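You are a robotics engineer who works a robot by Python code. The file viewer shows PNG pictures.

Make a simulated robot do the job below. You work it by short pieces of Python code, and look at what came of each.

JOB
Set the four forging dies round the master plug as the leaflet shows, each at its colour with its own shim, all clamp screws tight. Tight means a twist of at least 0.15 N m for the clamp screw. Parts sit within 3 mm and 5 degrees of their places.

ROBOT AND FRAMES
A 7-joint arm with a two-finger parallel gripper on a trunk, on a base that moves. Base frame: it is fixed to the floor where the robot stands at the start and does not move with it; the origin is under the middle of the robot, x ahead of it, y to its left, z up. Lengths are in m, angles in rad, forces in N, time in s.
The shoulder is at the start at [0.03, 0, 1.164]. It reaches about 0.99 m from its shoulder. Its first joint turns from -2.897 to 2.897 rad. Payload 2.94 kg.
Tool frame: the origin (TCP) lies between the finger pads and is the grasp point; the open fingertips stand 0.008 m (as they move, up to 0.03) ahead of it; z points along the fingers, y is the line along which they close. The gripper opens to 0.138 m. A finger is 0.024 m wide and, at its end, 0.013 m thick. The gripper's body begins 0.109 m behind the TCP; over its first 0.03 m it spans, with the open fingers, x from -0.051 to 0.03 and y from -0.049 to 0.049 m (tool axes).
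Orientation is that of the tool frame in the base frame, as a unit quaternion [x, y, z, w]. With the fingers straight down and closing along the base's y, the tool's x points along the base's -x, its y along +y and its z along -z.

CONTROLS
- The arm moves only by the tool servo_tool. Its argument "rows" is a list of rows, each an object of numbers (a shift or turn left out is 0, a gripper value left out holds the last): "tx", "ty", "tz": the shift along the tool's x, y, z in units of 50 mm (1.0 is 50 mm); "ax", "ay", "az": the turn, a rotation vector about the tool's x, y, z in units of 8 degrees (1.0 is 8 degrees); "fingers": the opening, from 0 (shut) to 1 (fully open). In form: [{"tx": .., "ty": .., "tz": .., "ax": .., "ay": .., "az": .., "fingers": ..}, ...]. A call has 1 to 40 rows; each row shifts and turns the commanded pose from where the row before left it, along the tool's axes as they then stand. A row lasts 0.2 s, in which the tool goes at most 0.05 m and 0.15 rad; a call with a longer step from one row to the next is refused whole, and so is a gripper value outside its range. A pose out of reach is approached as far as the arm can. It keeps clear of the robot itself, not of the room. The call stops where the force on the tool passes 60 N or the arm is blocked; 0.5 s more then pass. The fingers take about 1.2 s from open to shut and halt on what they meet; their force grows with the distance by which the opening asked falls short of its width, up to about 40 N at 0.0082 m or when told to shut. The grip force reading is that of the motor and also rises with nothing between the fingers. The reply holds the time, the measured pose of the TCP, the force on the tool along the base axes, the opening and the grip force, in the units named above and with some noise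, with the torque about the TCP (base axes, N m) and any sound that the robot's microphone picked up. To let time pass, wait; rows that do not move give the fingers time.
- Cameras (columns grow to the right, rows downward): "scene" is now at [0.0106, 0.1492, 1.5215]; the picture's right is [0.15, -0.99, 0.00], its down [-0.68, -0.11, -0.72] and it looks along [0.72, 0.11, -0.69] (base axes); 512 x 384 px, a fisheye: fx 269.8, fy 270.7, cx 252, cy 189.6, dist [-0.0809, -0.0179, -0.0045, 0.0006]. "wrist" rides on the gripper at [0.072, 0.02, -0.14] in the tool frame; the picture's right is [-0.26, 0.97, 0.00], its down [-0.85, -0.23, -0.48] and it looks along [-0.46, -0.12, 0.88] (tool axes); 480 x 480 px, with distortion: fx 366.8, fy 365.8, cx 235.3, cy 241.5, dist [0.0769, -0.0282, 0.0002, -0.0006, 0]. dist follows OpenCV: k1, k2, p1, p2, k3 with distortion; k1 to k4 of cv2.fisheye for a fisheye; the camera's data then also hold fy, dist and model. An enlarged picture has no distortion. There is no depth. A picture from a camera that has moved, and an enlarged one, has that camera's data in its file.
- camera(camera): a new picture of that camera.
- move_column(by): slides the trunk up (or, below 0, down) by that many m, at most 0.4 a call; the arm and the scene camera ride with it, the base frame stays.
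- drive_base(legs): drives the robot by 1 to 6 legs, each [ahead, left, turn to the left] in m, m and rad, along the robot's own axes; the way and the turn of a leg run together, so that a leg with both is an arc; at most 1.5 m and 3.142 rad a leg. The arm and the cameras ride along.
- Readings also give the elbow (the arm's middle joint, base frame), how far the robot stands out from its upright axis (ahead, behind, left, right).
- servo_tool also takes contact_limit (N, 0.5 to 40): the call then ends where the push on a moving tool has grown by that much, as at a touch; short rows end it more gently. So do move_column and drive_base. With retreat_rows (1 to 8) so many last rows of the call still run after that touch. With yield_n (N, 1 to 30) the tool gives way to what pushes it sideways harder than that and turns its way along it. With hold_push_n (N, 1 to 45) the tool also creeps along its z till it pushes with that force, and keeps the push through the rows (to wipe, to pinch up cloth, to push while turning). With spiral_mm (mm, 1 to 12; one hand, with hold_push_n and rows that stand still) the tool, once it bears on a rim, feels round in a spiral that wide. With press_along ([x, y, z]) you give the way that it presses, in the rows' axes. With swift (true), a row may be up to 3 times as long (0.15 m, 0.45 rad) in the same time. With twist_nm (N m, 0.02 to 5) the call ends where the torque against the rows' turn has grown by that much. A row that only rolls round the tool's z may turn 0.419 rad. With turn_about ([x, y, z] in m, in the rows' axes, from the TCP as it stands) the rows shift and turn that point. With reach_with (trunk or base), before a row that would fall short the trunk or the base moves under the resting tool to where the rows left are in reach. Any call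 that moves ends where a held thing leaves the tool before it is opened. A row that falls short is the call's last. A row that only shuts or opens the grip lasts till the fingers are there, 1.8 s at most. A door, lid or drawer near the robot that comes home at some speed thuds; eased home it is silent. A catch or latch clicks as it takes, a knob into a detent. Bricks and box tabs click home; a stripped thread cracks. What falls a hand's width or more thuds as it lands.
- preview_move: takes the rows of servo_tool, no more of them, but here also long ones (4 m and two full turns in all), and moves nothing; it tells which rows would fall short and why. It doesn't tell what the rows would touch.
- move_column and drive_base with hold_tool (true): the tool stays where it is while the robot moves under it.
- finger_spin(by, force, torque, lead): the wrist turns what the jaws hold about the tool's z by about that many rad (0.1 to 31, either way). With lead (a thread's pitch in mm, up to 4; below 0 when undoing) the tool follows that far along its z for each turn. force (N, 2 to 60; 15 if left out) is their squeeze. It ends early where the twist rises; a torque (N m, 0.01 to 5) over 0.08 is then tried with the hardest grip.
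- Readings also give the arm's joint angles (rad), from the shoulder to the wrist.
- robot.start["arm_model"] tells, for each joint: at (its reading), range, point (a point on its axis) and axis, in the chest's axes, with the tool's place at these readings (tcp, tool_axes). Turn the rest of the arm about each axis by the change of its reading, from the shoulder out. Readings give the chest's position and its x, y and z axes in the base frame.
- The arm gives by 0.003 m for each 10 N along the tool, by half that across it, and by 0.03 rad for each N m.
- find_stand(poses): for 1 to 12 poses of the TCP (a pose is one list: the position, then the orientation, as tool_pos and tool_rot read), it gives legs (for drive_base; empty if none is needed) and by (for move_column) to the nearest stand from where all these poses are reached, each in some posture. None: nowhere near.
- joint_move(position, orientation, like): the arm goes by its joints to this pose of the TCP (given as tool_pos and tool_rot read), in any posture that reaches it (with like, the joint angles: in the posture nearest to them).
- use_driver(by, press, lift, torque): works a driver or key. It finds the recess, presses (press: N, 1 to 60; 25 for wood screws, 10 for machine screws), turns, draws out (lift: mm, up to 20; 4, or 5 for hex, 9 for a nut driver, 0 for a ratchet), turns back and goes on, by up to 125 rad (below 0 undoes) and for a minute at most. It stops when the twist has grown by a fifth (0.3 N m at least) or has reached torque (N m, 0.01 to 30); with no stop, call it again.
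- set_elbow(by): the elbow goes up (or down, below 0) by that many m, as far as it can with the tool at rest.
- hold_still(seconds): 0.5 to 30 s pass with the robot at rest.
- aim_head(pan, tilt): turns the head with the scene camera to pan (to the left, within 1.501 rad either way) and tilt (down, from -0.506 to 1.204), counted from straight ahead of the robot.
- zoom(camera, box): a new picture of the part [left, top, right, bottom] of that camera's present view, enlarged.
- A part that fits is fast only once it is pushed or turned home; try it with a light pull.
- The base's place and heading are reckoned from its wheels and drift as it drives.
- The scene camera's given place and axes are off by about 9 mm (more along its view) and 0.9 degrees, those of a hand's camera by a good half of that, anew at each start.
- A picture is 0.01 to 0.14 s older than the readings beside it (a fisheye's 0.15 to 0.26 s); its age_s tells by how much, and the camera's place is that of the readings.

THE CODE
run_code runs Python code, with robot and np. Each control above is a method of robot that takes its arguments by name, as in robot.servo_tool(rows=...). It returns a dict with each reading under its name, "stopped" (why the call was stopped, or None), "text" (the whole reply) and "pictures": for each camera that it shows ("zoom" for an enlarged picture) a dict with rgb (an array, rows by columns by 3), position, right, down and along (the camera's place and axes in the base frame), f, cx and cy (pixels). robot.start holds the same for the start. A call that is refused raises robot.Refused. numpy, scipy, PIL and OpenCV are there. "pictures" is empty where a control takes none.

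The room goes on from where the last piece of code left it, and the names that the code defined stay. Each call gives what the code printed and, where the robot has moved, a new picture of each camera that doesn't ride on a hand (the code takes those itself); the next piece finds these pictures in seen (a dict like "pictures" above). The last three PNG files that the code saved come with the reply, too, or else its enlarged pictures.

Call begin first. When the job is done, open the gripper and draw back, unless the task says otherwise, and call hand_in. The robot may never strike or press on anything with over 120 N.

Request:
begin()

```text
The code runs in /workdir/runs/start0.
time_s: 0.0
tool_pos: [0.4201, -0.2103, 1.1317]
tool_rot: [-0.001, 1.0, 0.0, 0.0]
contact_force: [-0.1, 0.3, 0.5]
moment: [-0.02, -0.01, 0.01]
opening: 0.1379
grip_force: 0.1
joint angles: [0.365, 0.206, -0.148, 1.768, 0.033, 1.169, -0.524]
elbow: [0.1257, -0.0429, 1.5128]
trunk travel left (down, up): [-0.385, 0.069]
robot x, y, heading: [0.0, -0.0014, -0.001]
stands out: [0.47, 0.283, 0.283, 0.303]
chest position: [0.0004, -0.0001, 1.164]
chest axes: [[1.0, 0.0, 0.0], [0.0, 1.0, 0.0], [0.0, 0.0, 1.0]]
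head pan, tilt: [0.155, 0.761]
at 0 s; pictures: scene
```

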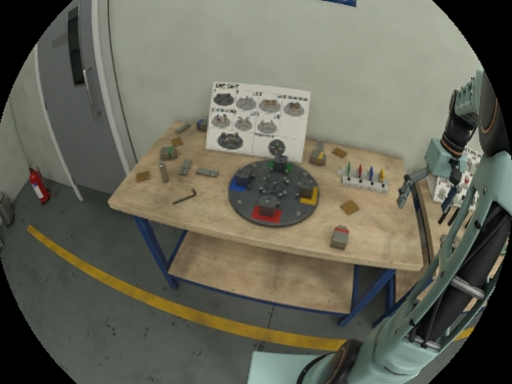

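```python
import numpy as np, json
from PIL import Image
print({k:(v if k not in('pictures',) else None) for k,v in robot.start.items()})
r=robot.zoom(camera='scene',box=[200,72,320,168])
print(r['text']); z=r['pictures']['zoom']; print({k:v for k,v in z.items() if k!='rgb'}, z['rgb'].shape)
Image.fromarray(z['rgb']).save('a.png')
r=robot.zoom(camera='scene',box=[215,140,335,235]); Image.fromarray(r['pictures']['zoom']['rgb']).save('b.png')
r=robot.zoom(camera='scene',box=[115,110,245,215]); Image.fromarray(r['pictures']['zoom']['rgb']).save('c.png')
```

```text
{'stopped': None, 'text': 'time_s: 0.0\ntool_pos: [0.4201, -0.2103, 1.1317]\ntool_rot: [-0.001, 1.0, 0.0, 0.0]\ncontact_force: [-0.1, 0.3, 0.5]\nmoment: [-0.02, -0.01, 0.01]\nopening: 0.1379\ngrip_force: 0.1\njoint angles: [0.365, 0.206, -0.148, 1.768, 0.033, 1.169, -0.524]\nelbow: [0.1257, -0.0429, 1.5128]\ntrunk travel left (down, up): [-0.385, 0.069]\nrobot x, y, heading: [0.0, -0.0014, -0.001]\nstands out: [0.47, 0.283, 0.283, 0.303]\nchest position: [0.0004, -0.0001, 1.164]\nchest axes: [[1.0, 0.0, 0.0], [0.0, 1.0, 0.0], [0.0, 0.0, 1.0]]\nhead pan, tilt: [0.155, 0.761]', 'time_s': 0.0, 'tool_pos': [0.4201, -0.2103, 1.1317], 'tool_rot': [-0.001, 1.0, 0.0, 0.0], 'contact_force': [-0.1, 0.3, 0.5], 'moment': [-0.02, -0.01, 0.01], 'opening': 0.1379, 'grip_force': 0.1, 'joint angles': [0.365, 0.206, -0.148, 1.768, 0.033, 1.169, -0.524], 'elbow': [0.1257, -0.0429, 1.5128], 'trunk travel left (down, up)': [-0.385, 0.069], 'robot x, y, heading': [0.0, -0.0014, -0.001], 'stands out': [0.47, 0.283, 0.283, 0.303], 'chest position': [0.0004, -0.0001, 1.164], 'chest axes': [[1.0, 0.0, 0.0], [0.0, 1.0, 0.0], [0.0, 0.0, 1.0]], 'head pan, tilt': [0.155, 0.761], 'pictures': None, 'arm_model': {'at': [0.3653, 0.20665, -0.1487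, 1.76749, 0.03299, 1.16972, -0.52377], 'range': [[-2.86234, 2.86234], [-1.46608, 2.05949], [-2.56563, 2.56563], [0.03491, 2.56563], [-2.86234, 2.86234], [-2.00713, 2.00713], [-3.00197, 3.00197]], 'point': [[0.03, 0.0, -0.14], [0.03, 0.0, 0.0], [0.0507, -0.0079, 0.1057], [0.1281, -0.043, 0.3454], [0.2295, -0.1002, 0.3331], [0.4193, -0.2098, 0.2402], [0.4193, -0.2098, 0.1702]], 'axis': [[0.0, 0.0, -1.0], [0.3572, 0.934, 0.0], [0.1917, -0.0733, 0.9787], [0.4887, 0.8719, -0.0304], [0.7972, -0.4605, -0.3904], [0.5002, 0.8659, 0.0], [0.0, 0.0, -1.0]], 'slides': [False, False, False, False, False, False, False], 'tcp': [0.4193, -0.2098, -0.0318], 'tool_axes': [[-1.0, 0.0001, 0.0], [0.0001, 1.0, 0.0], [0.0, 0.0, -1.0]]}}
3.82 times; it has an f, cx and cy of its own
{'position': array([0.0106, 0.1492, 1.5215]), 'right': array([ 0.1549, -0.9879,  0.    ]), 'down': array([-0.6815, -0.1069, -0.7239]), 'along': array([ 0.7152,  0.1122, -0.6899]), 'f': 1030.4, 'cx': 220.3, 'cy': 548.6, 'age_s': 0.161} (512, 512, 3)
at 0 s; pictures: a.png, b.png, c.png
```

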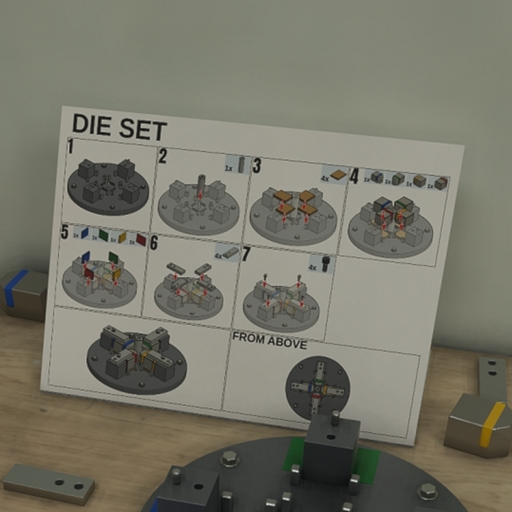

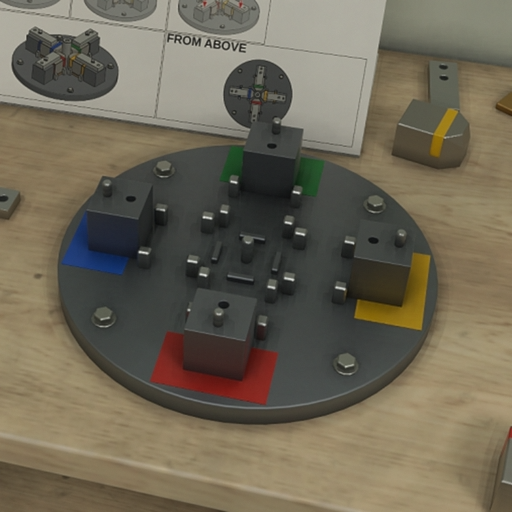

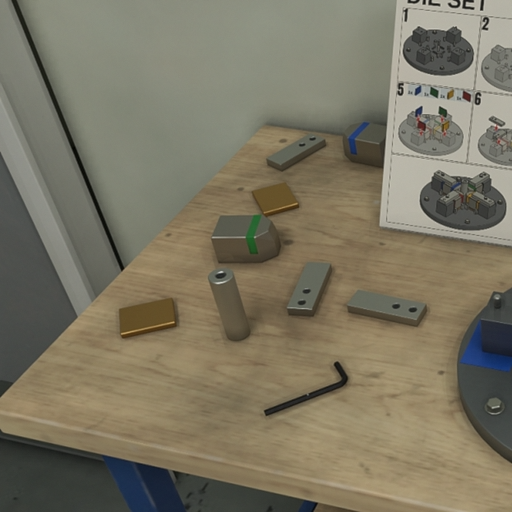

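```python
def zs(box,name,cam='scene',up=1):
    r=robot.zoom(camera=cam,box=box); z=r['pictures']['zoom']
    im=Image.fromarray(z['rgb'])
    if up!=1: im=im.resize((int(im.width*up),int(im.height*up)),Image.LANCZOS)
    im.save(name); return z
zs([208,82,262,136],'a.png',up=2)
zs([256,82,312,138],'b.png',up=2)
zs([300,130,420,255],'c.png',up=2)
```

```text
at 0 s; pictures: a.png, b.png, c.png
```

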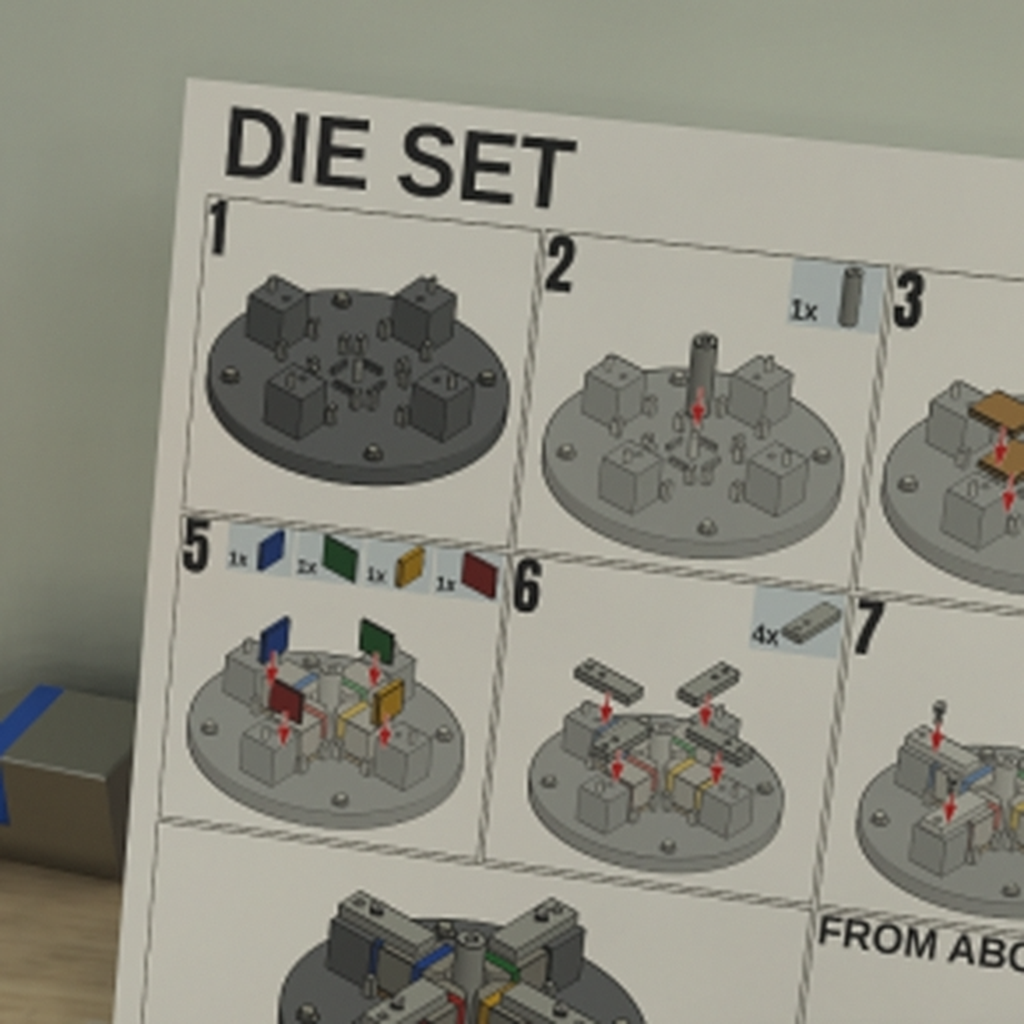

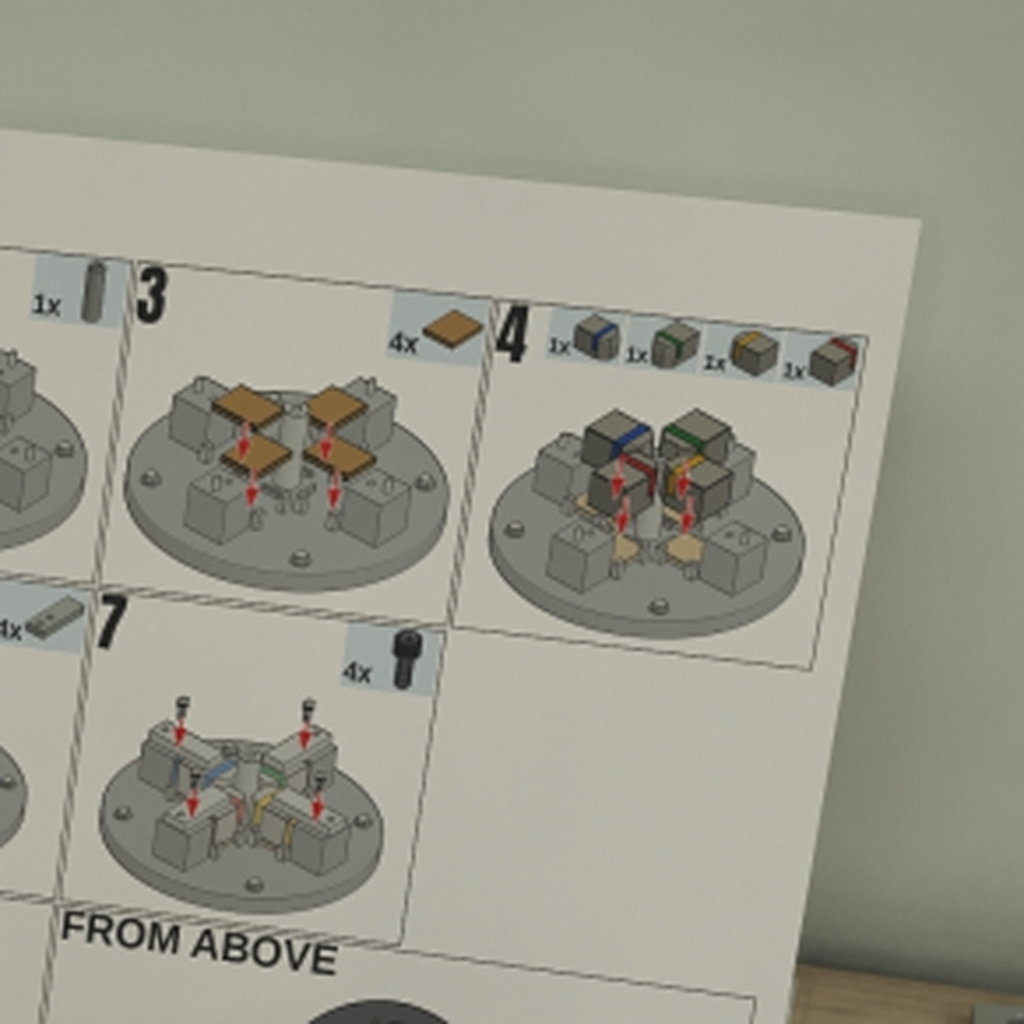

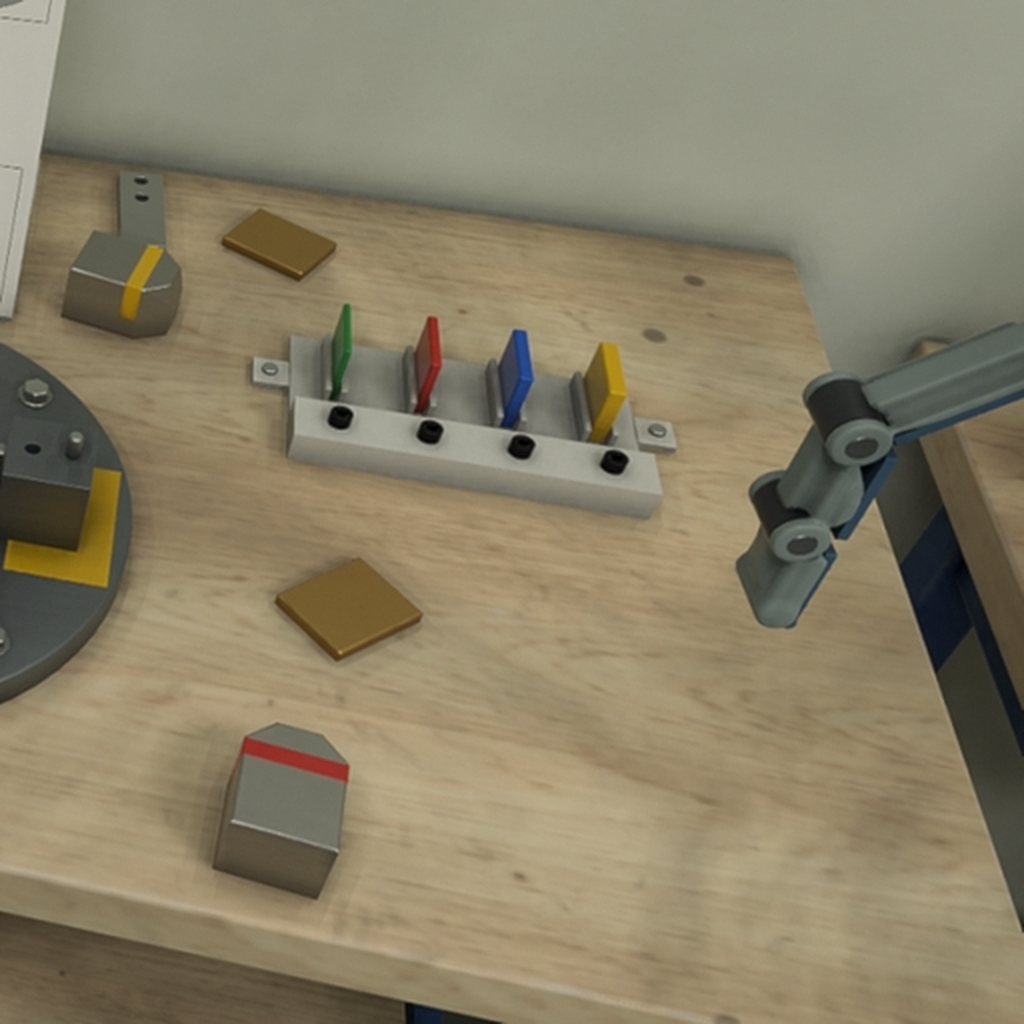

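```python
zs([208,120,296,164],'a.png',up=2)
r=robot.camera(camera='wrist'); w=r['pictures']['wrist']; print({k:v for k,v in w.items() if k!='rgb'})
Image.fromarray(w['rgb']).resize((960,960),Image.LANCZOS).save('b.png')
r=robot.camera(camera='scene'); s=r['pictures']['scene']; print({k:v for k,v in s.items() if k!='rgb'})
Image.fromarray(s['rgb']).resize((1280,960),Image.LANCZOS).save('c.png')
```

```text
{'position': array([ 0.3474, -0.1896,  1.2728]), 'right': array([2.615e-01, 9.653e-01, 4.000e-04]), 'down': array([ 0.849 , -0.2302,  0.4755]), 'along': array([ 0.4591, -0.124 , -0.8797]), 'f': 366.8, 'cx': 235.3, 'cy': 241.5, 'fy': 365.8, 'dist': array([ 0.0769, -0.0282,  0.0002, -0.0006,  0.    ]), 'model': 'radial', 'age_s': 0.047}
{'position': array([0.0106, 0.1492, 1.5215]), 'right': array([ 0.1549, -0.9879,  0.    ]), 'down': array([-0.6815, -0.1069, -0.7239]), 'along': array([ 0.7152,  0.1122, -0.6899]), 'f': 269.8, 'cx': 252.0, 'cy': 189.6, 'fy': 270.7, 'dist': array([-0.0809, -0.0179, -0.0045,  0.0006]), 'model': 'fisheye', 'age_s': 0.161}
at 0 s; pictures: a.png, b.png, c.png
```

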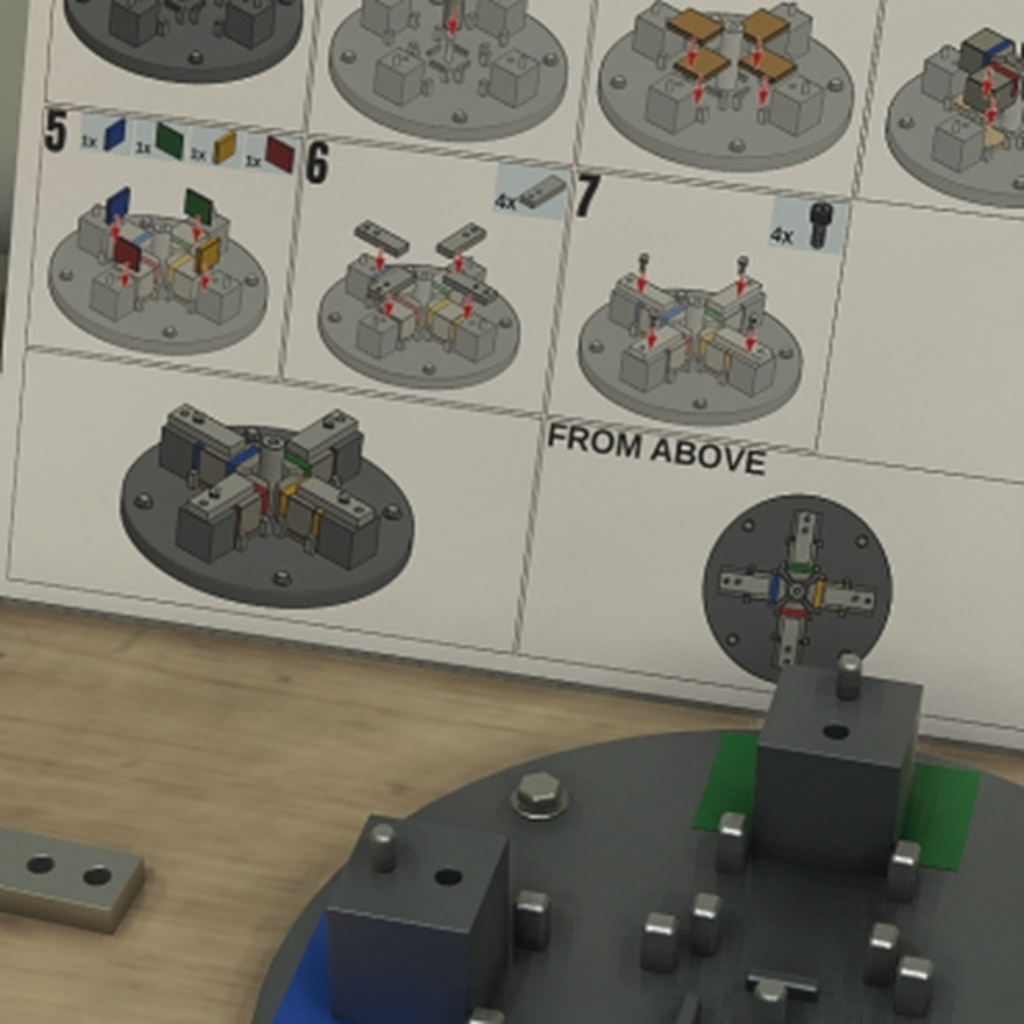

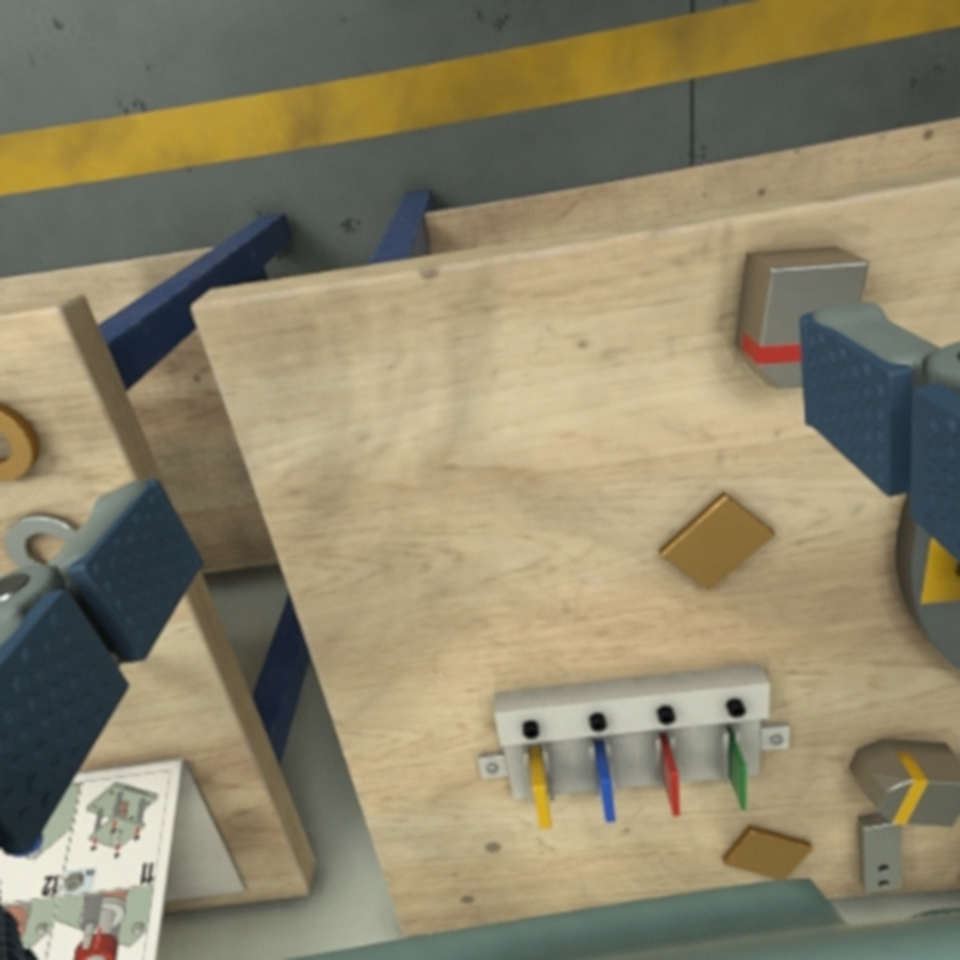

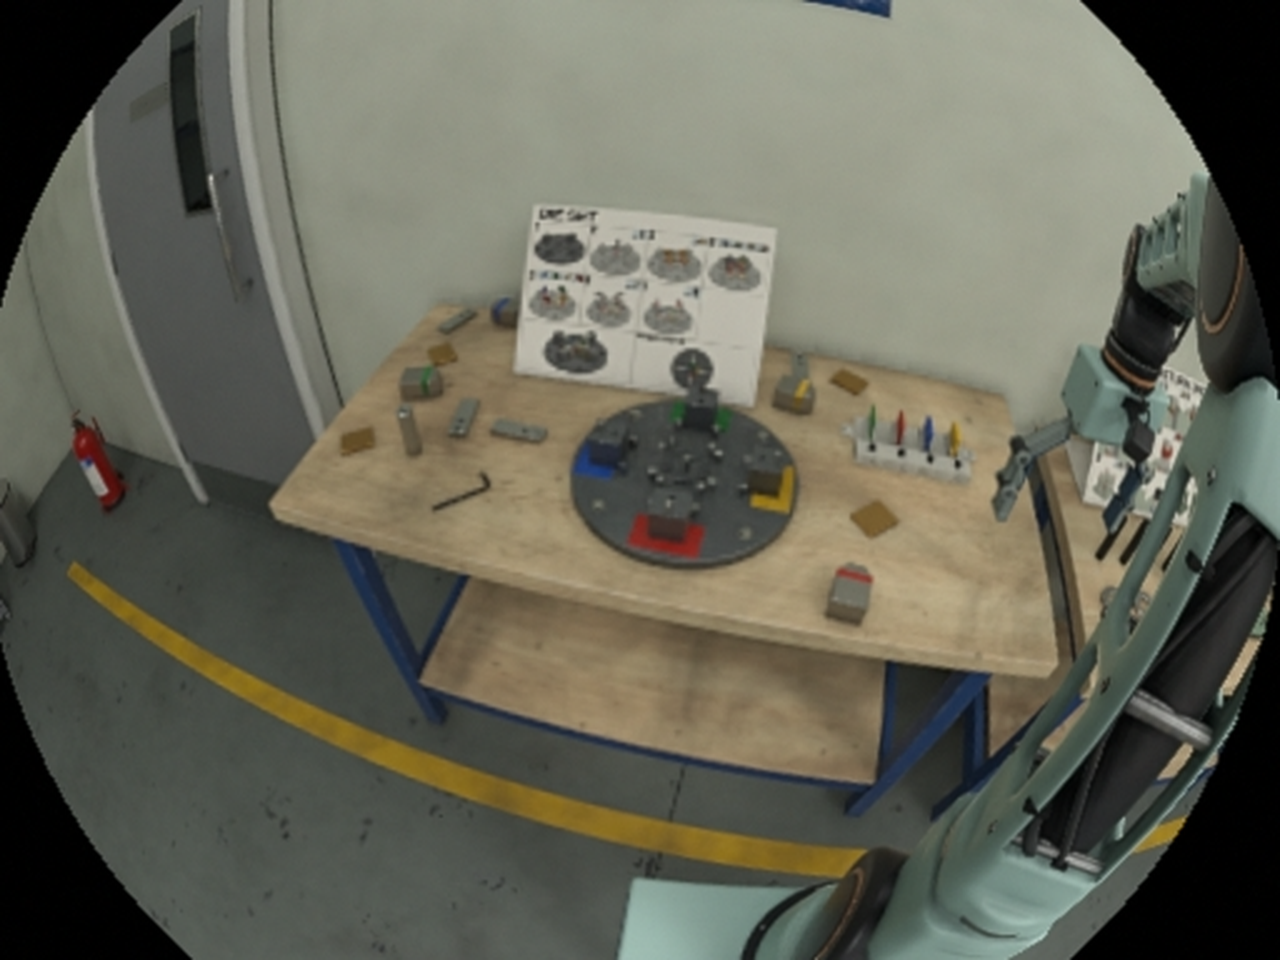

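```python
import cv2
from scipy.spatial.transform import Rotation as Rot
from scipy.optimize import least_squares
def camR(p): 
    M=np.array([p['right'],p['down'],p['along']],float).T
    u,_,vt=np.linalg.svd(M); return u@vt
def ray(p,u,v):
    K=np.array([[p['f'],0,p['cx']],[0,p.get('fy',p['f']),p['cy']],[0,0,1.]])
    pt=np.array([[[u,v]]],float)
    if p.get('model')=='fisheye': x=cv2.fisheye.undistortPoints(pt,K,np.array(p['dist'],float)).ravel()
    elif p.get('model')=='radial': x=cv2.undistortPoints(pt,K,np.array(p['dist'],float)).ravel()
    else: x=np.array([(u-p['cx'])/p['f'],(v-p['cy'])/p['f']])
    d=camR(p)@np.array([x[0],x[1],1.]); return np.array(p['position'],float),d/np.linalg.norm(d)
def proj(p,X):
    X=np.atleast_2d(np.array(X,float)); Xc=(X-np.array(p['position']))@camR(p)
    K=np.array([[p['f'],0,p['cx']],[0,p.get('fy',p['f']),p['cy']],[0,0,1.]])
    if p.get('model')=='fisheye': uv=cv2.fisheye.projectPoints(Xc.reshape(-1,1,3),np.zeros(3),np.zeros(3),K,np.array(p['dist'],float))[0].reshape(-1,2)
    elif p.get('model')=='radial': uv=cv2.projectPoints(Xc.reshape(-1,1,3),np.zeros(3),np.zeros(3),K,np.array(p['dist'],float))[0].reshape(-1,2)
    else: uv=Xc[:,:2]/Xc[:,2:]*p['f']+np.array([p['cx'],p['cy']])
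    return uv
def onz(p,u,v,z):
    o,d=ray(p,u,v); return o+d*(z-o[2])/d[2]
def tri(obs):
    A=np.zeros((3,3));b=np.zeros(3);rs=[]
    for p,u,v in obs:
        o,d=ray(p,u,v); M=np.eye(3)-np.outer(d,d); A+=M;b+=M@o;rs.append((o,M))
    X=np.linalg.solve(A,b); return X,[round(float(np.linalg.norm(M@(X-o)))*1000,2) for o,M in rs]
np.set_printoptions(precision=4,suppress=True,linewidth=150)
print(tri([(s,874/2.5,518/2.5),(w,717/2,540/2)]))
print(tri([(s,849/2.5,381/2.5),(w,767/2,851/2)]))
print(tri([(s,1057/2.5,660/2.5),(w,205/2,292/2)]))
X,_=tri([(s,874/2.5,518/2.5),(w,717/2,540/2)]); z0=X[2]
for n,(u,v) in dict(plate=(685,472),fl=(273,508),fr=(1057,660),bl=(438,306),br=(1005,396),plug=(413,452),key=(460,498),pad1=(357,441),pad2=(443,354),pad3=(874,518),pad4=(849,381),green=(421,392),blue=(505,320),yellow=(794,403),red=(848,607),c1=(457,322),c2=(464,418),c3=(519,432),c4=(800,366),rack=(912,462),lfl=(515,374),lfr=(755,407)).items():
    print(n,onz(s,u/2.5,v/2.5,z0))
```

```text
(array([ 0.6566, -0.0981,  0.8565]), [6.05, 6.05])
(array([ 1.0061, -0.0935,  0.8439]), [5.19, 5.19])
(array([ 0.4059, -0.3386,  0.8955]), [5.7, 5.7])
plate [0.7163 0.1799 0.8565]
fl [0.5401 0.7886 0.8565]
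fr [ 0.4331 -0.3632  0.8565]
bl [1.1423 0.7359 0.8565]
br [ 1.0291 -0.4284  0.8565]
plug [0.6965 0.5974 0.8565]
key [0.6143 0.4874 0.8565]
pad1 [0.7078 0.7086 0.8565]
pad2 [0.9648 0.651  0.8565]
pad3 [ 0.6646 -0.0974  0.8565]
pad4 [ 0.9966 -0.0907  0.8565]
green [0.8465 0.6463 0.8565]
blue [1.0951 0.5687 0.8565]
yellow [0.9105 0.0146 0.8565]
red [ 0.5053 -0.0486  0.8565]
c1 [1.08   0.6669 0.8565]
c2 [0.7875 0.5424 0.8565]
c3 [0.7663 0.4419 0.8565]
c4 [ 1.0244 -0.0011  0.8565]
rack [ 0.7959 -0.1778  0.8565]
lfl [0.9167 0.4933 0.8565]
lfr [0.8872 0.0807 0.8565]
at 0 s; pictures: none, as the robot has not moved
```

```python
def Rdown(yaw=0.,tilt=0.,taz=0.):
    # yaw 0: tool x=-X, y=+Y, z=-Z ; tilt: lean the tool z toward the horizontal direction taz
    R=Rot.from_euler('z',yaw).as_matrix()@np.diag([-1.,1,-1])
    ax=np.array([np.sin(taz),-np.cos(taz),0])
    return Rot.from_rotvec(ax*tilt).as_matrix()@R
print(Rdown(0,0.3,0))
def pose(p,R): return [float(x) for x in p]+[float(x) for x in Rot.from_matrix(R).as_quat()]
for n,ps in dict(plate=[[.85,.18,.89],[.6,.18,.89],[.72,.3,.89],[.72,.05,.89]],c4=[[1.03,0,.875]],pad4=[[1.0,-.09,.875]],yel=[[.91,.01,.875]],blue=[[1.09,.57,.875]],c1=[[1.08,.667,.875]],pad2=[[.965,.65,.875]]).items():
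    try:
        r=robot.find_stand(poses=[pose(p,Rdown()) for p in ps]); print(n,r['text'])
    except robot.Refused as e: print(n,e)
r=robot.aim_head(pan=0.0,tilt=1.2); print(r['text'])
r=robot.camera(camera='scene'); s2=r['pictures']['scene']
Image.fromarray(s2['rgb']).resize((1024,768),Image.LANCZOS).save('c.png')
```

```text
[[-0.9553  0.      0.2955]
 [ 0.      1.      0.    ]
 [-0.2955  0.     -0.9553]]
plate legs: [[0.225, 0.15, 0.0]]
by: 0.0
c4 legs: None
by: None
pad4 legs: None
by: None
yel legs: [[0.225, 0.075, 0.0]]
by: 0.0
blue legs: [[0.75, 1.05, 0.0]]
by: 0.0
c1 legs: [[0.75, 1.05, 0.0]]
by: 0.0
pad2 legs: [[0.75, 1.05, 0.0]]
by: 0.0
time_s: 1.3
tool_pos: [0.4201, -0.2103, 1.1317]
tool_rot: [-0.001, 1.0, 0.0, 0.0]
contact_force: [-0.2, 0.4, -0.5]
moment: [-0.02, 0.01, 0.02]
opening: 0.1379
grip_force: 0.0
joint angles: [0.365, 0.206, -0.148, 1.768, 0.033, 1.169, -0.524]
elbow: [0.1257, -0.0429, 1.5128]
trunk travel left (down, up): [-0.385, 0.069]
robot x, y, heading: [0.0, -0.0014, -0.001]
stands out: [0.47, 0.283, 0.283, 0.303]
chest position: [0.0004, -0.0001, 1.164]
chest axes: [[1.0, 0.0, 0.0], [0.0, 1.0, 0.0], [0.0, 0.0, 1.0]]
head pan, tilt: [0.0, 1.201]
at 1 s; pictures: scene, c.png
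```

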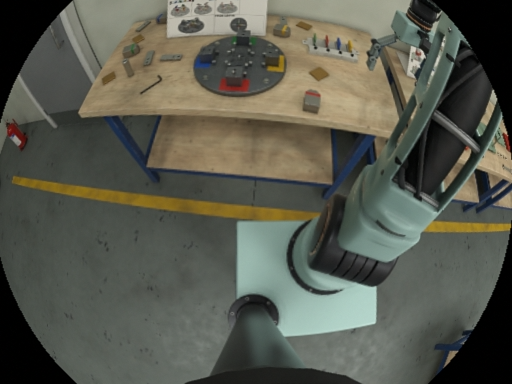

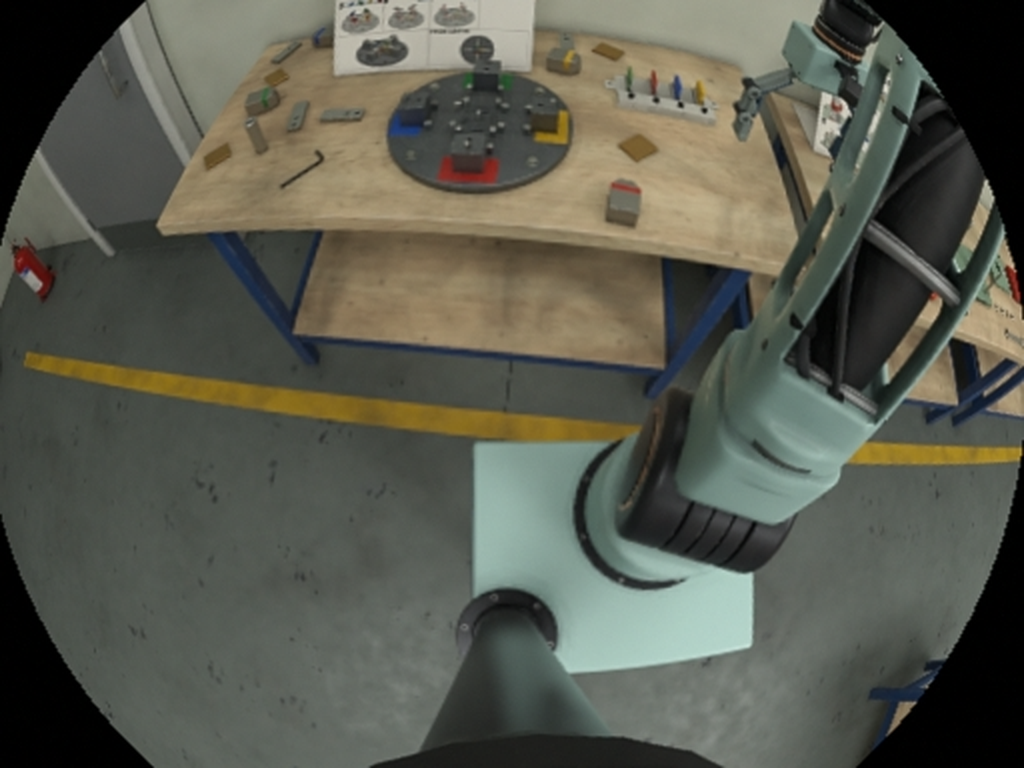

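```python
print(onz(s2,310/2,360/2,0),onz(s2,652/2,393/2,0),onz(s2,476/2,443/2,1.024))
r=robot.drive_base(legs=[[0.19,0.13,0.0],[0,0,-0.09]]); print(r['text'])
r=robot.aim_head(pan=0.0,tilt=0.9)
```

```text
[0.6225 0.7511 0.    ] [ 0.5125 -0.3126  0.    ] [0.0997 0.1598 1.024 ]
time_s: 3.7
tool_pos: [0.5863, -0.1166, 1.1322]
tool_rot: [0.044, 0.999, 0.0, 0.0]
contact_force: [0.2, 0.1, -1.0]
moment: [-0.03, 0.02, 0.02]
opening: 0.1379
grip_force: 0.0
joint angles: [0.367, 0.206, -0.148, 1.768, 0.033, 1.169, -0.524]
elbow: [0.3128, 0.077, 1.5113]
trunk travel left (down, up): [-0.385, 0.069]
robot x, y, heading: [0.1849, 0.1298, -0.088]
stands out: [0.47, 0.283, 0.283, 0.303]
chest position: [0.1882, 0.1307, 1.1643]
chest axes: [[0.996, -0.0893, 0.0001], [0.0893, 0.996, -0.0002], [-0.0001, 0.0002, 1.0]]
head pan, tilt: [0.0, 1.201]
at 5 s; pictures: scene
```

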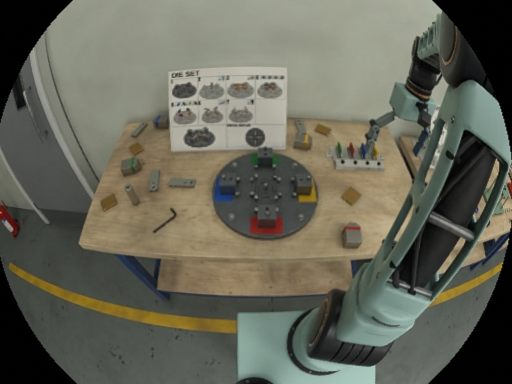

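```python
ST={'r':r}
def upd(r):
    if 'tool_pos' in r: ST['r']=r
    return r
def P(): return np.array(ST['r']['tool_pos'],float)
def RR(): return Rot.from_quat(ST['r']['tool_rot']).as_matrix()
def yawof(R): return float(np.arctan2(-R[1,0],-R[0,0])) if False else float(np.arctan2(-R[0,1],R[1,1]))
def brief(r=None):
    r=r or ST['r']; R=Rot.from_quat(r['tool_rot']).as_matrix()
    print('t',r['time_s'],'p',r['tool_pos'],'yaw %.3f'%yawof(R),'z',R[:,2].round(3),'F',r['contact_force'],'M',r['moment'],'open',r['opening'],'g',r['grip_force'],'stop',r['stopped'])
def mkrows(p0,R0,p1,R1,step=0.04,astep=0.13,fingers=None,n=None):
    rv=Rot.from_matrix(R0.T@R1).as_rotvec()
    if n is None: n=max(1,int(np.ceil(np.linalg.norm(p1-p0)/step)),int(np.ceil(np.linalg.norm(rv)/astep)))
    rows=[];R=R0.copy();dR=Rot.from_rotvec(rv/n).as_matrix()
    for i in range(n):
        t=R.T@((p1-p0)/n)/0.05; a=rv/n/np.radians(8)
        row=dict(tx=float(t[0]),ty=float(t[1]),tz=float(t[2]),ax=float(a[0]),ay=float(a[1]),az=float(a[2]))
        if fingers is not None: row['fingers']=float(fingers)
        rows.append(row); R=R@dR
    return rows
def servo(rows,**k): return upd(robot.servo_tool(rows=rows,**k))
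def prev(p,R):
    r=robot.preview_move(rows=mkrows(P(),RR(),np.array(p,float),R,step=0.05,astep=0.14)[:40]); print(r['text']); return r
def go(p=None,R=None,step=0.04,astep=0.13,fingers=None,q=False,**k):
    p=P() if p is None else np.array(p,float); R=RR() if R is None else R
    rows=mkrows(P(),RR(),p,R,step,astep,fingers)
    for i in range(0,len(rows),40):
        r=servo(rows[i:i+40],**k)
        if r['stopped']: break
    if not q: brief()
    return r
def shot(cam='wrist'):
    return robot.camera(camera=cam)['pictures'][cam]
def save(p,name,up=2):
    im=Image.fromarray(p['rgb'] if isinstance(p,dict) else p)
    im.resize((int(im.width*up),int(im.height*up)),Image.LANCZOS).save(name)
prev([0.66,0.15,1.10],Rdown(-0.09))
r=go([0.66,0.15,1.10],Rdown(-0.09)); print(r['text'])
w1=shot(); save(w1,'a.png'); print({k:v for k,v in w1.items() if k!='rgb'})
```

```text
every row is in reach
t 6.8 p [0.6616, 0.1519, 1.1002] yaw -0.088 z [-0.002 -0.002 -1.   ] F [0.3, 0.2, 0.4] M [0.01, 0.01, -0.02] open 0.1379 g 0.0 stop None
time_s: 6.8
tool_pos: [0.6616, 0.1519, 1.1002]
tool_rot: [0.044, 0.999, -0.001, -0.001]
contact_force: [0.3, 0.2, 0.4]
moment: [0.01, 0.01, -0.02]
opening: 0.1379
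grip_force: 0.0
joint angles: [-0.07, 0.244, 0.087, 1.813, -0.03, 1.087, 0.169]
elbow: [0.3403, 0.1312, 1.5049]
joints allow a turn about the tool's z of: [2.967, -3.316]
trunk travel left (down, up): [-0.385, 0.069]
robot x, y, heading: [0.185, 0.1299, -0.088]
stands out: [0.522, 0.283, 0.283, 0.283]
chest position: [0.1882, 0.1304, 1.1643]
chest axes: [[0.996, -0.0893, 0.0], [0.0893, 0.996, 0.0002], [0.0, -0.0002, 1.0]]
head pan, tilt: [0.0, 0.901]
{'position': array([0.5935, 0.1789, 1.2401]), 'right': array([ 0.3484,  0.9373, -0.0026]), 'down': array([ 0.8248, -0.3052,  0.476 ]), 'along': array([ 0.4453, -0.168 , -0.8794]), 'f': 366.8, 'cx': 235.3, 'cy': 241.5, 'fy': 365.8, 'dist': array([ 0.0769, -0.0282,  0.0002, -0.0006,  0.    ]), 'model': 'radial', 'age_s': 0.034}
at 7 s; pictures: scene, a.png
```

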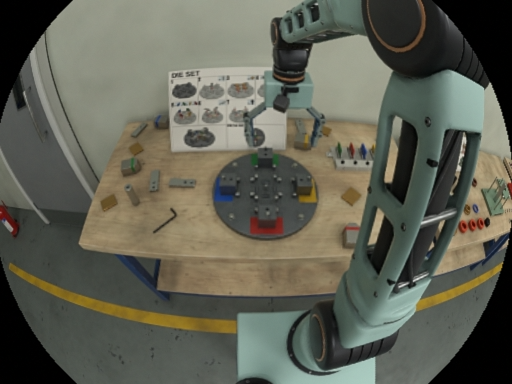

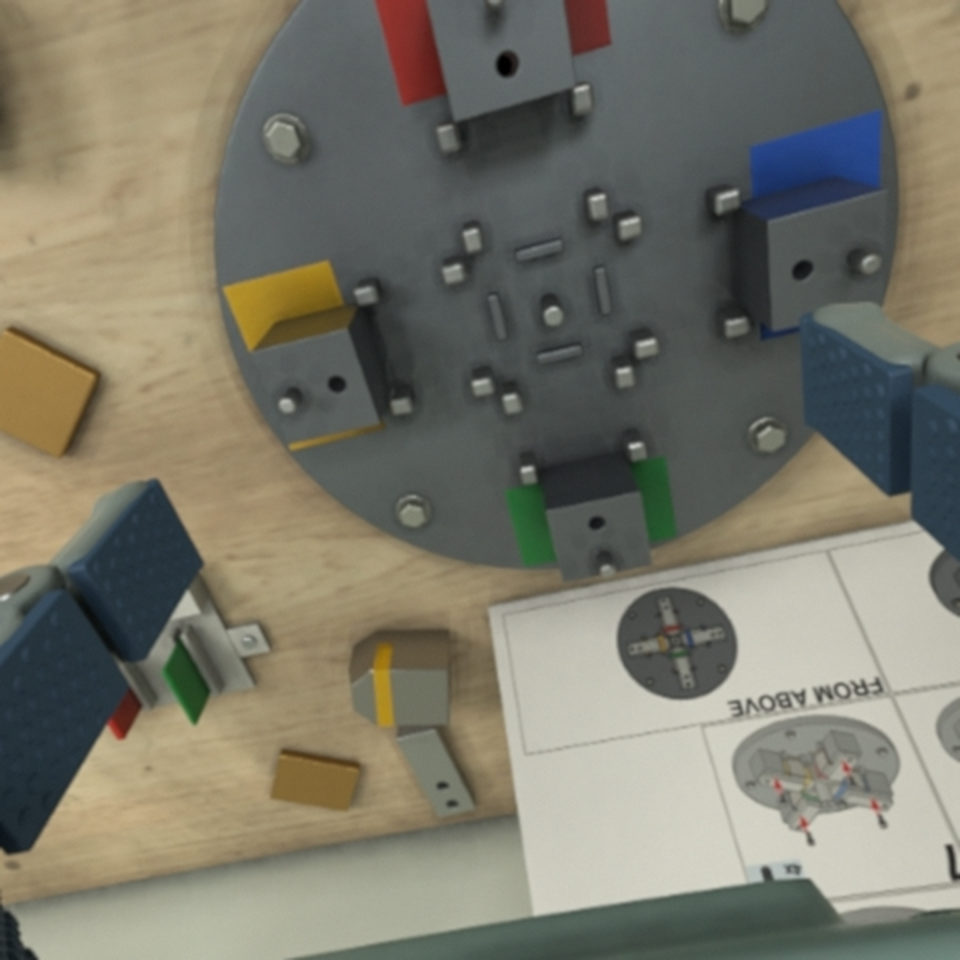

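```python
z=zs([300,283,378,361],'a.png','wrist',2)
Image.open('a.png').rotate(180).save('a.png')
z=zs([200,85,350,235],'b.png','wrist',2)
z=zs([178,118,226,158],'c.png','scene',2)
```

```text
at 7 s; pictures: a.png, b.png, c.png
```

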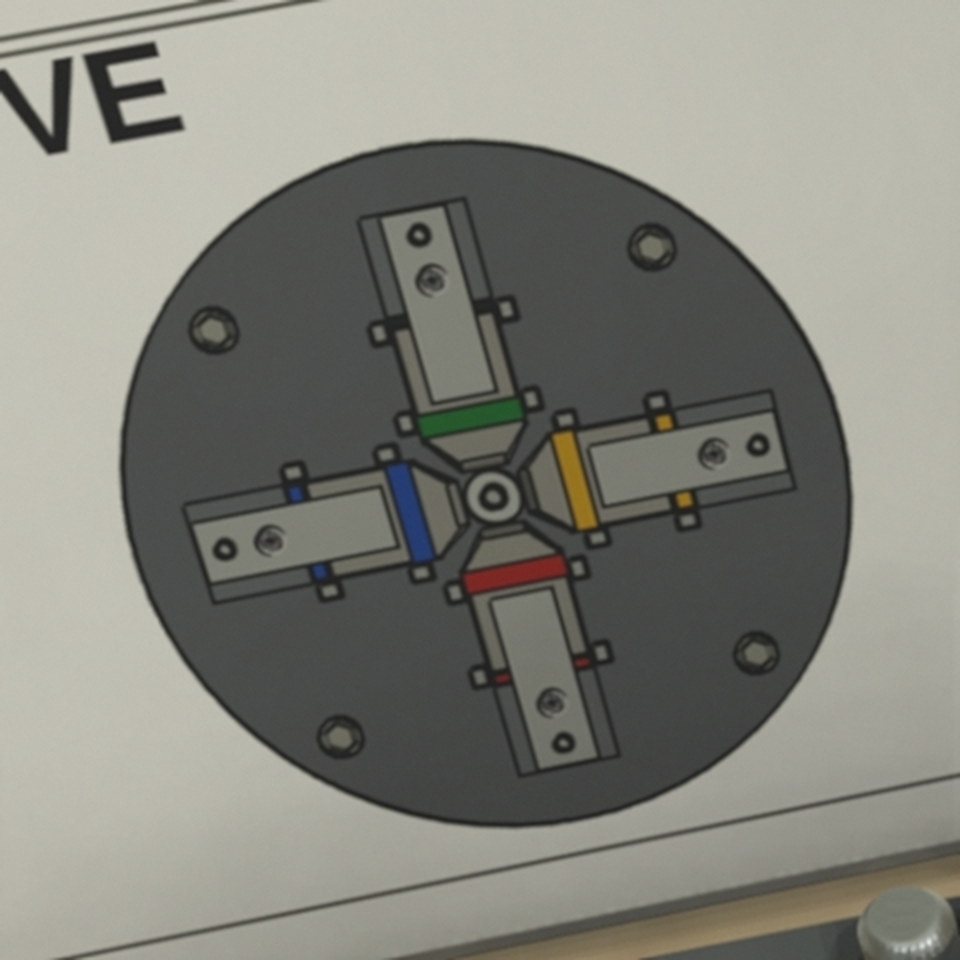

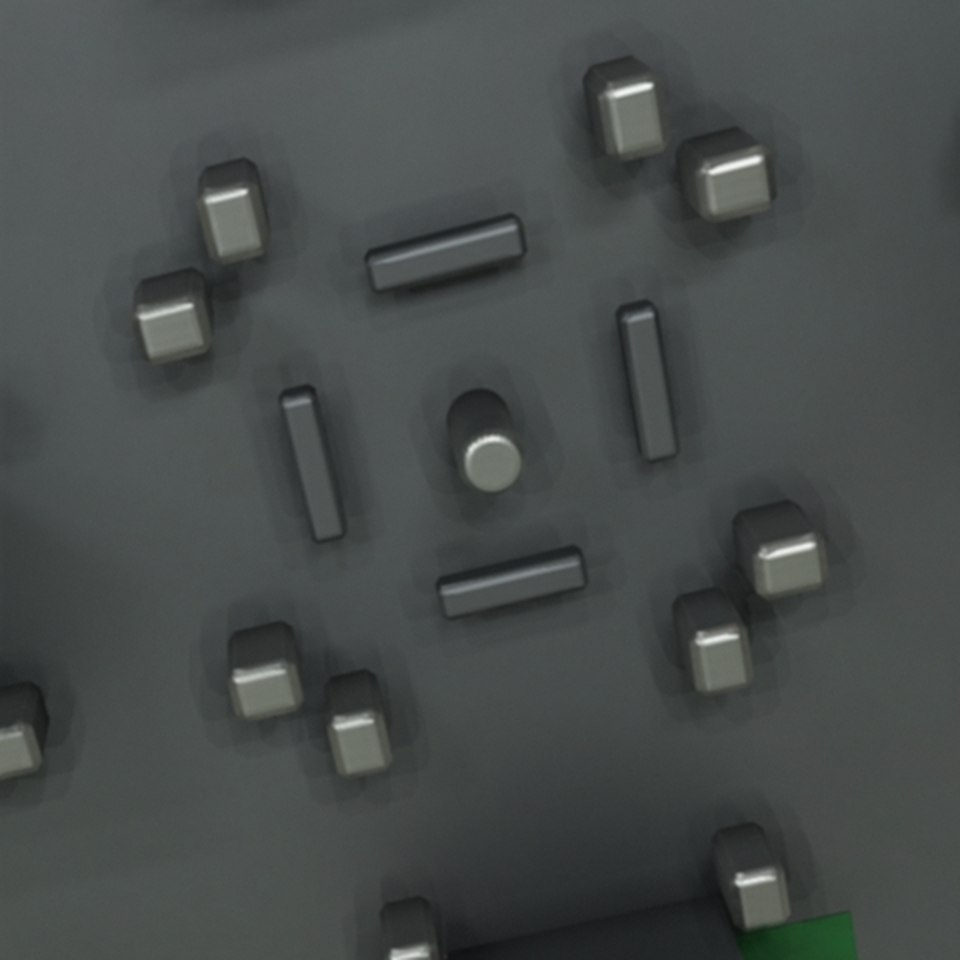

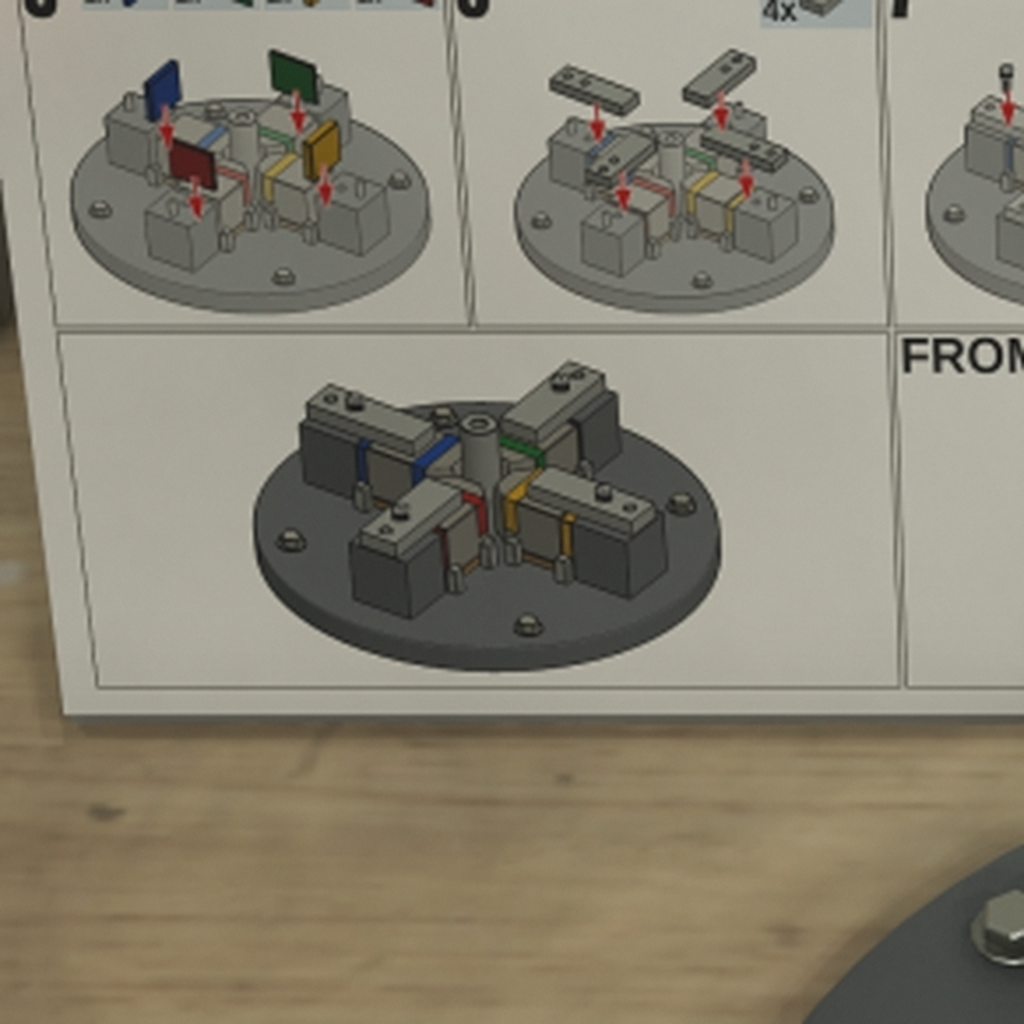

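```python
ps=[];ax=[]
for i in range(10):
    r=robot.camera(camera='wrist'); p=r['pictures']['wrist']; ps.append(p['position']); ax.append(p['along'])
print(np.std(ps,0),np.std(ax,0)); print(r['text'])
ps=[];js=[]
for i in range(6):
    r=upd(robot.hold_still(seconds=0.5)); ps.append(r['tool_pos']+r['tool_rot']+r['contact_force']); js.append(r['joint angles'])
    p=shot(); print(r['tool_pos'],p['position'],p['along'])
print(np.mean(ps,0),np.std(ps,0)); print(r['text'])
print(tri([(w1,507/2,63/2),(shot('scene'),266.5,213)]))
for uv in [(507,63),(802,270),(597,523),(337,384)]: print(onz(w1,uv[0]/2,uv[1]/2,0.91))
```

```text
[0. 0. 0.] [0. 0. 0.]
taken
[0.6615, 0.1522, 1.1] [0.5921 0.1787 1.24  ] [ 0.4462 -0.1669 -0.8792]
[0.6615, 0.1521, 1.1] [0.5921 0.1786 1.24  ] [ 0.4463 -0.1668 -0.8792]
[0.6615, 0.1521, 1.1] [0.5921 0.1786 1.24  ] [ 0.4463 -0.1668 -0.8792]
[0.6615, 0.1521, 1.1] [0.5921 0.1786 1.24  ] [ 0.4463 -0.1668 -0.8792]
[0.6615, 0.1521, 1.1] [0.5921 0.1786 1.24  ] [ 0.4463 -0.1668 -0.8792]
[0.6615, 0.1521, 1.1] [0.5921 0.1786 1.24  ] [ 0.4463 -0.1668 -0.8792]
[ 0.6615  0.1521  1.1     0.044   0.999   0.      0.     -0.3333  0.     -0.0833] [0.     0.     0.     0.     0.     0.     0.     0.5088 0.4163 0.1067]
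time_s: 9.8
tool_pos: [0.6615, 0.1521, 1.1]
tool_rot: [0.044, 0.999, 0.0, 0.0]
contact_force: [-0.1, -0.1, -0.1]
mean force: [0.21, -0.19, 0.18]
moment: [0.03, -0.04, -0.01]
opening: 0.1379
grip_force: 0.1
joint angles: [-0.066, 0.243, 0.089, 1.815, -0.024, 1.084, 0.164]
elbow: [0.339, 0.1254, 1.507]
trunk travel left (down, up): [-0.385, 0.069]
robot x, y, heading: [0.185, 0.1298, -0.088]
stands out: [0.521, 0.283, 0.283, 0.283]
chest position: [0.1883, 0.1305, 1.1643]
chest axes: [[0.996, -0.0893, 0.0], [0.0893, 0.996, 0.0], [0.0, 0.0, 1.0]]
head pan, tilt: [0.0, 0.901]
(array([0.5929, 0.1921, 0.9135]), [0.83, 0.83])
[0.5931 0.1931 0.91  ]
[0.7117 0.2877 0.91  ]
[0.8062 0.1698 0.91  ]
[0.6883 0.075  0.91  ]
at 10 s; pictures: scene
```

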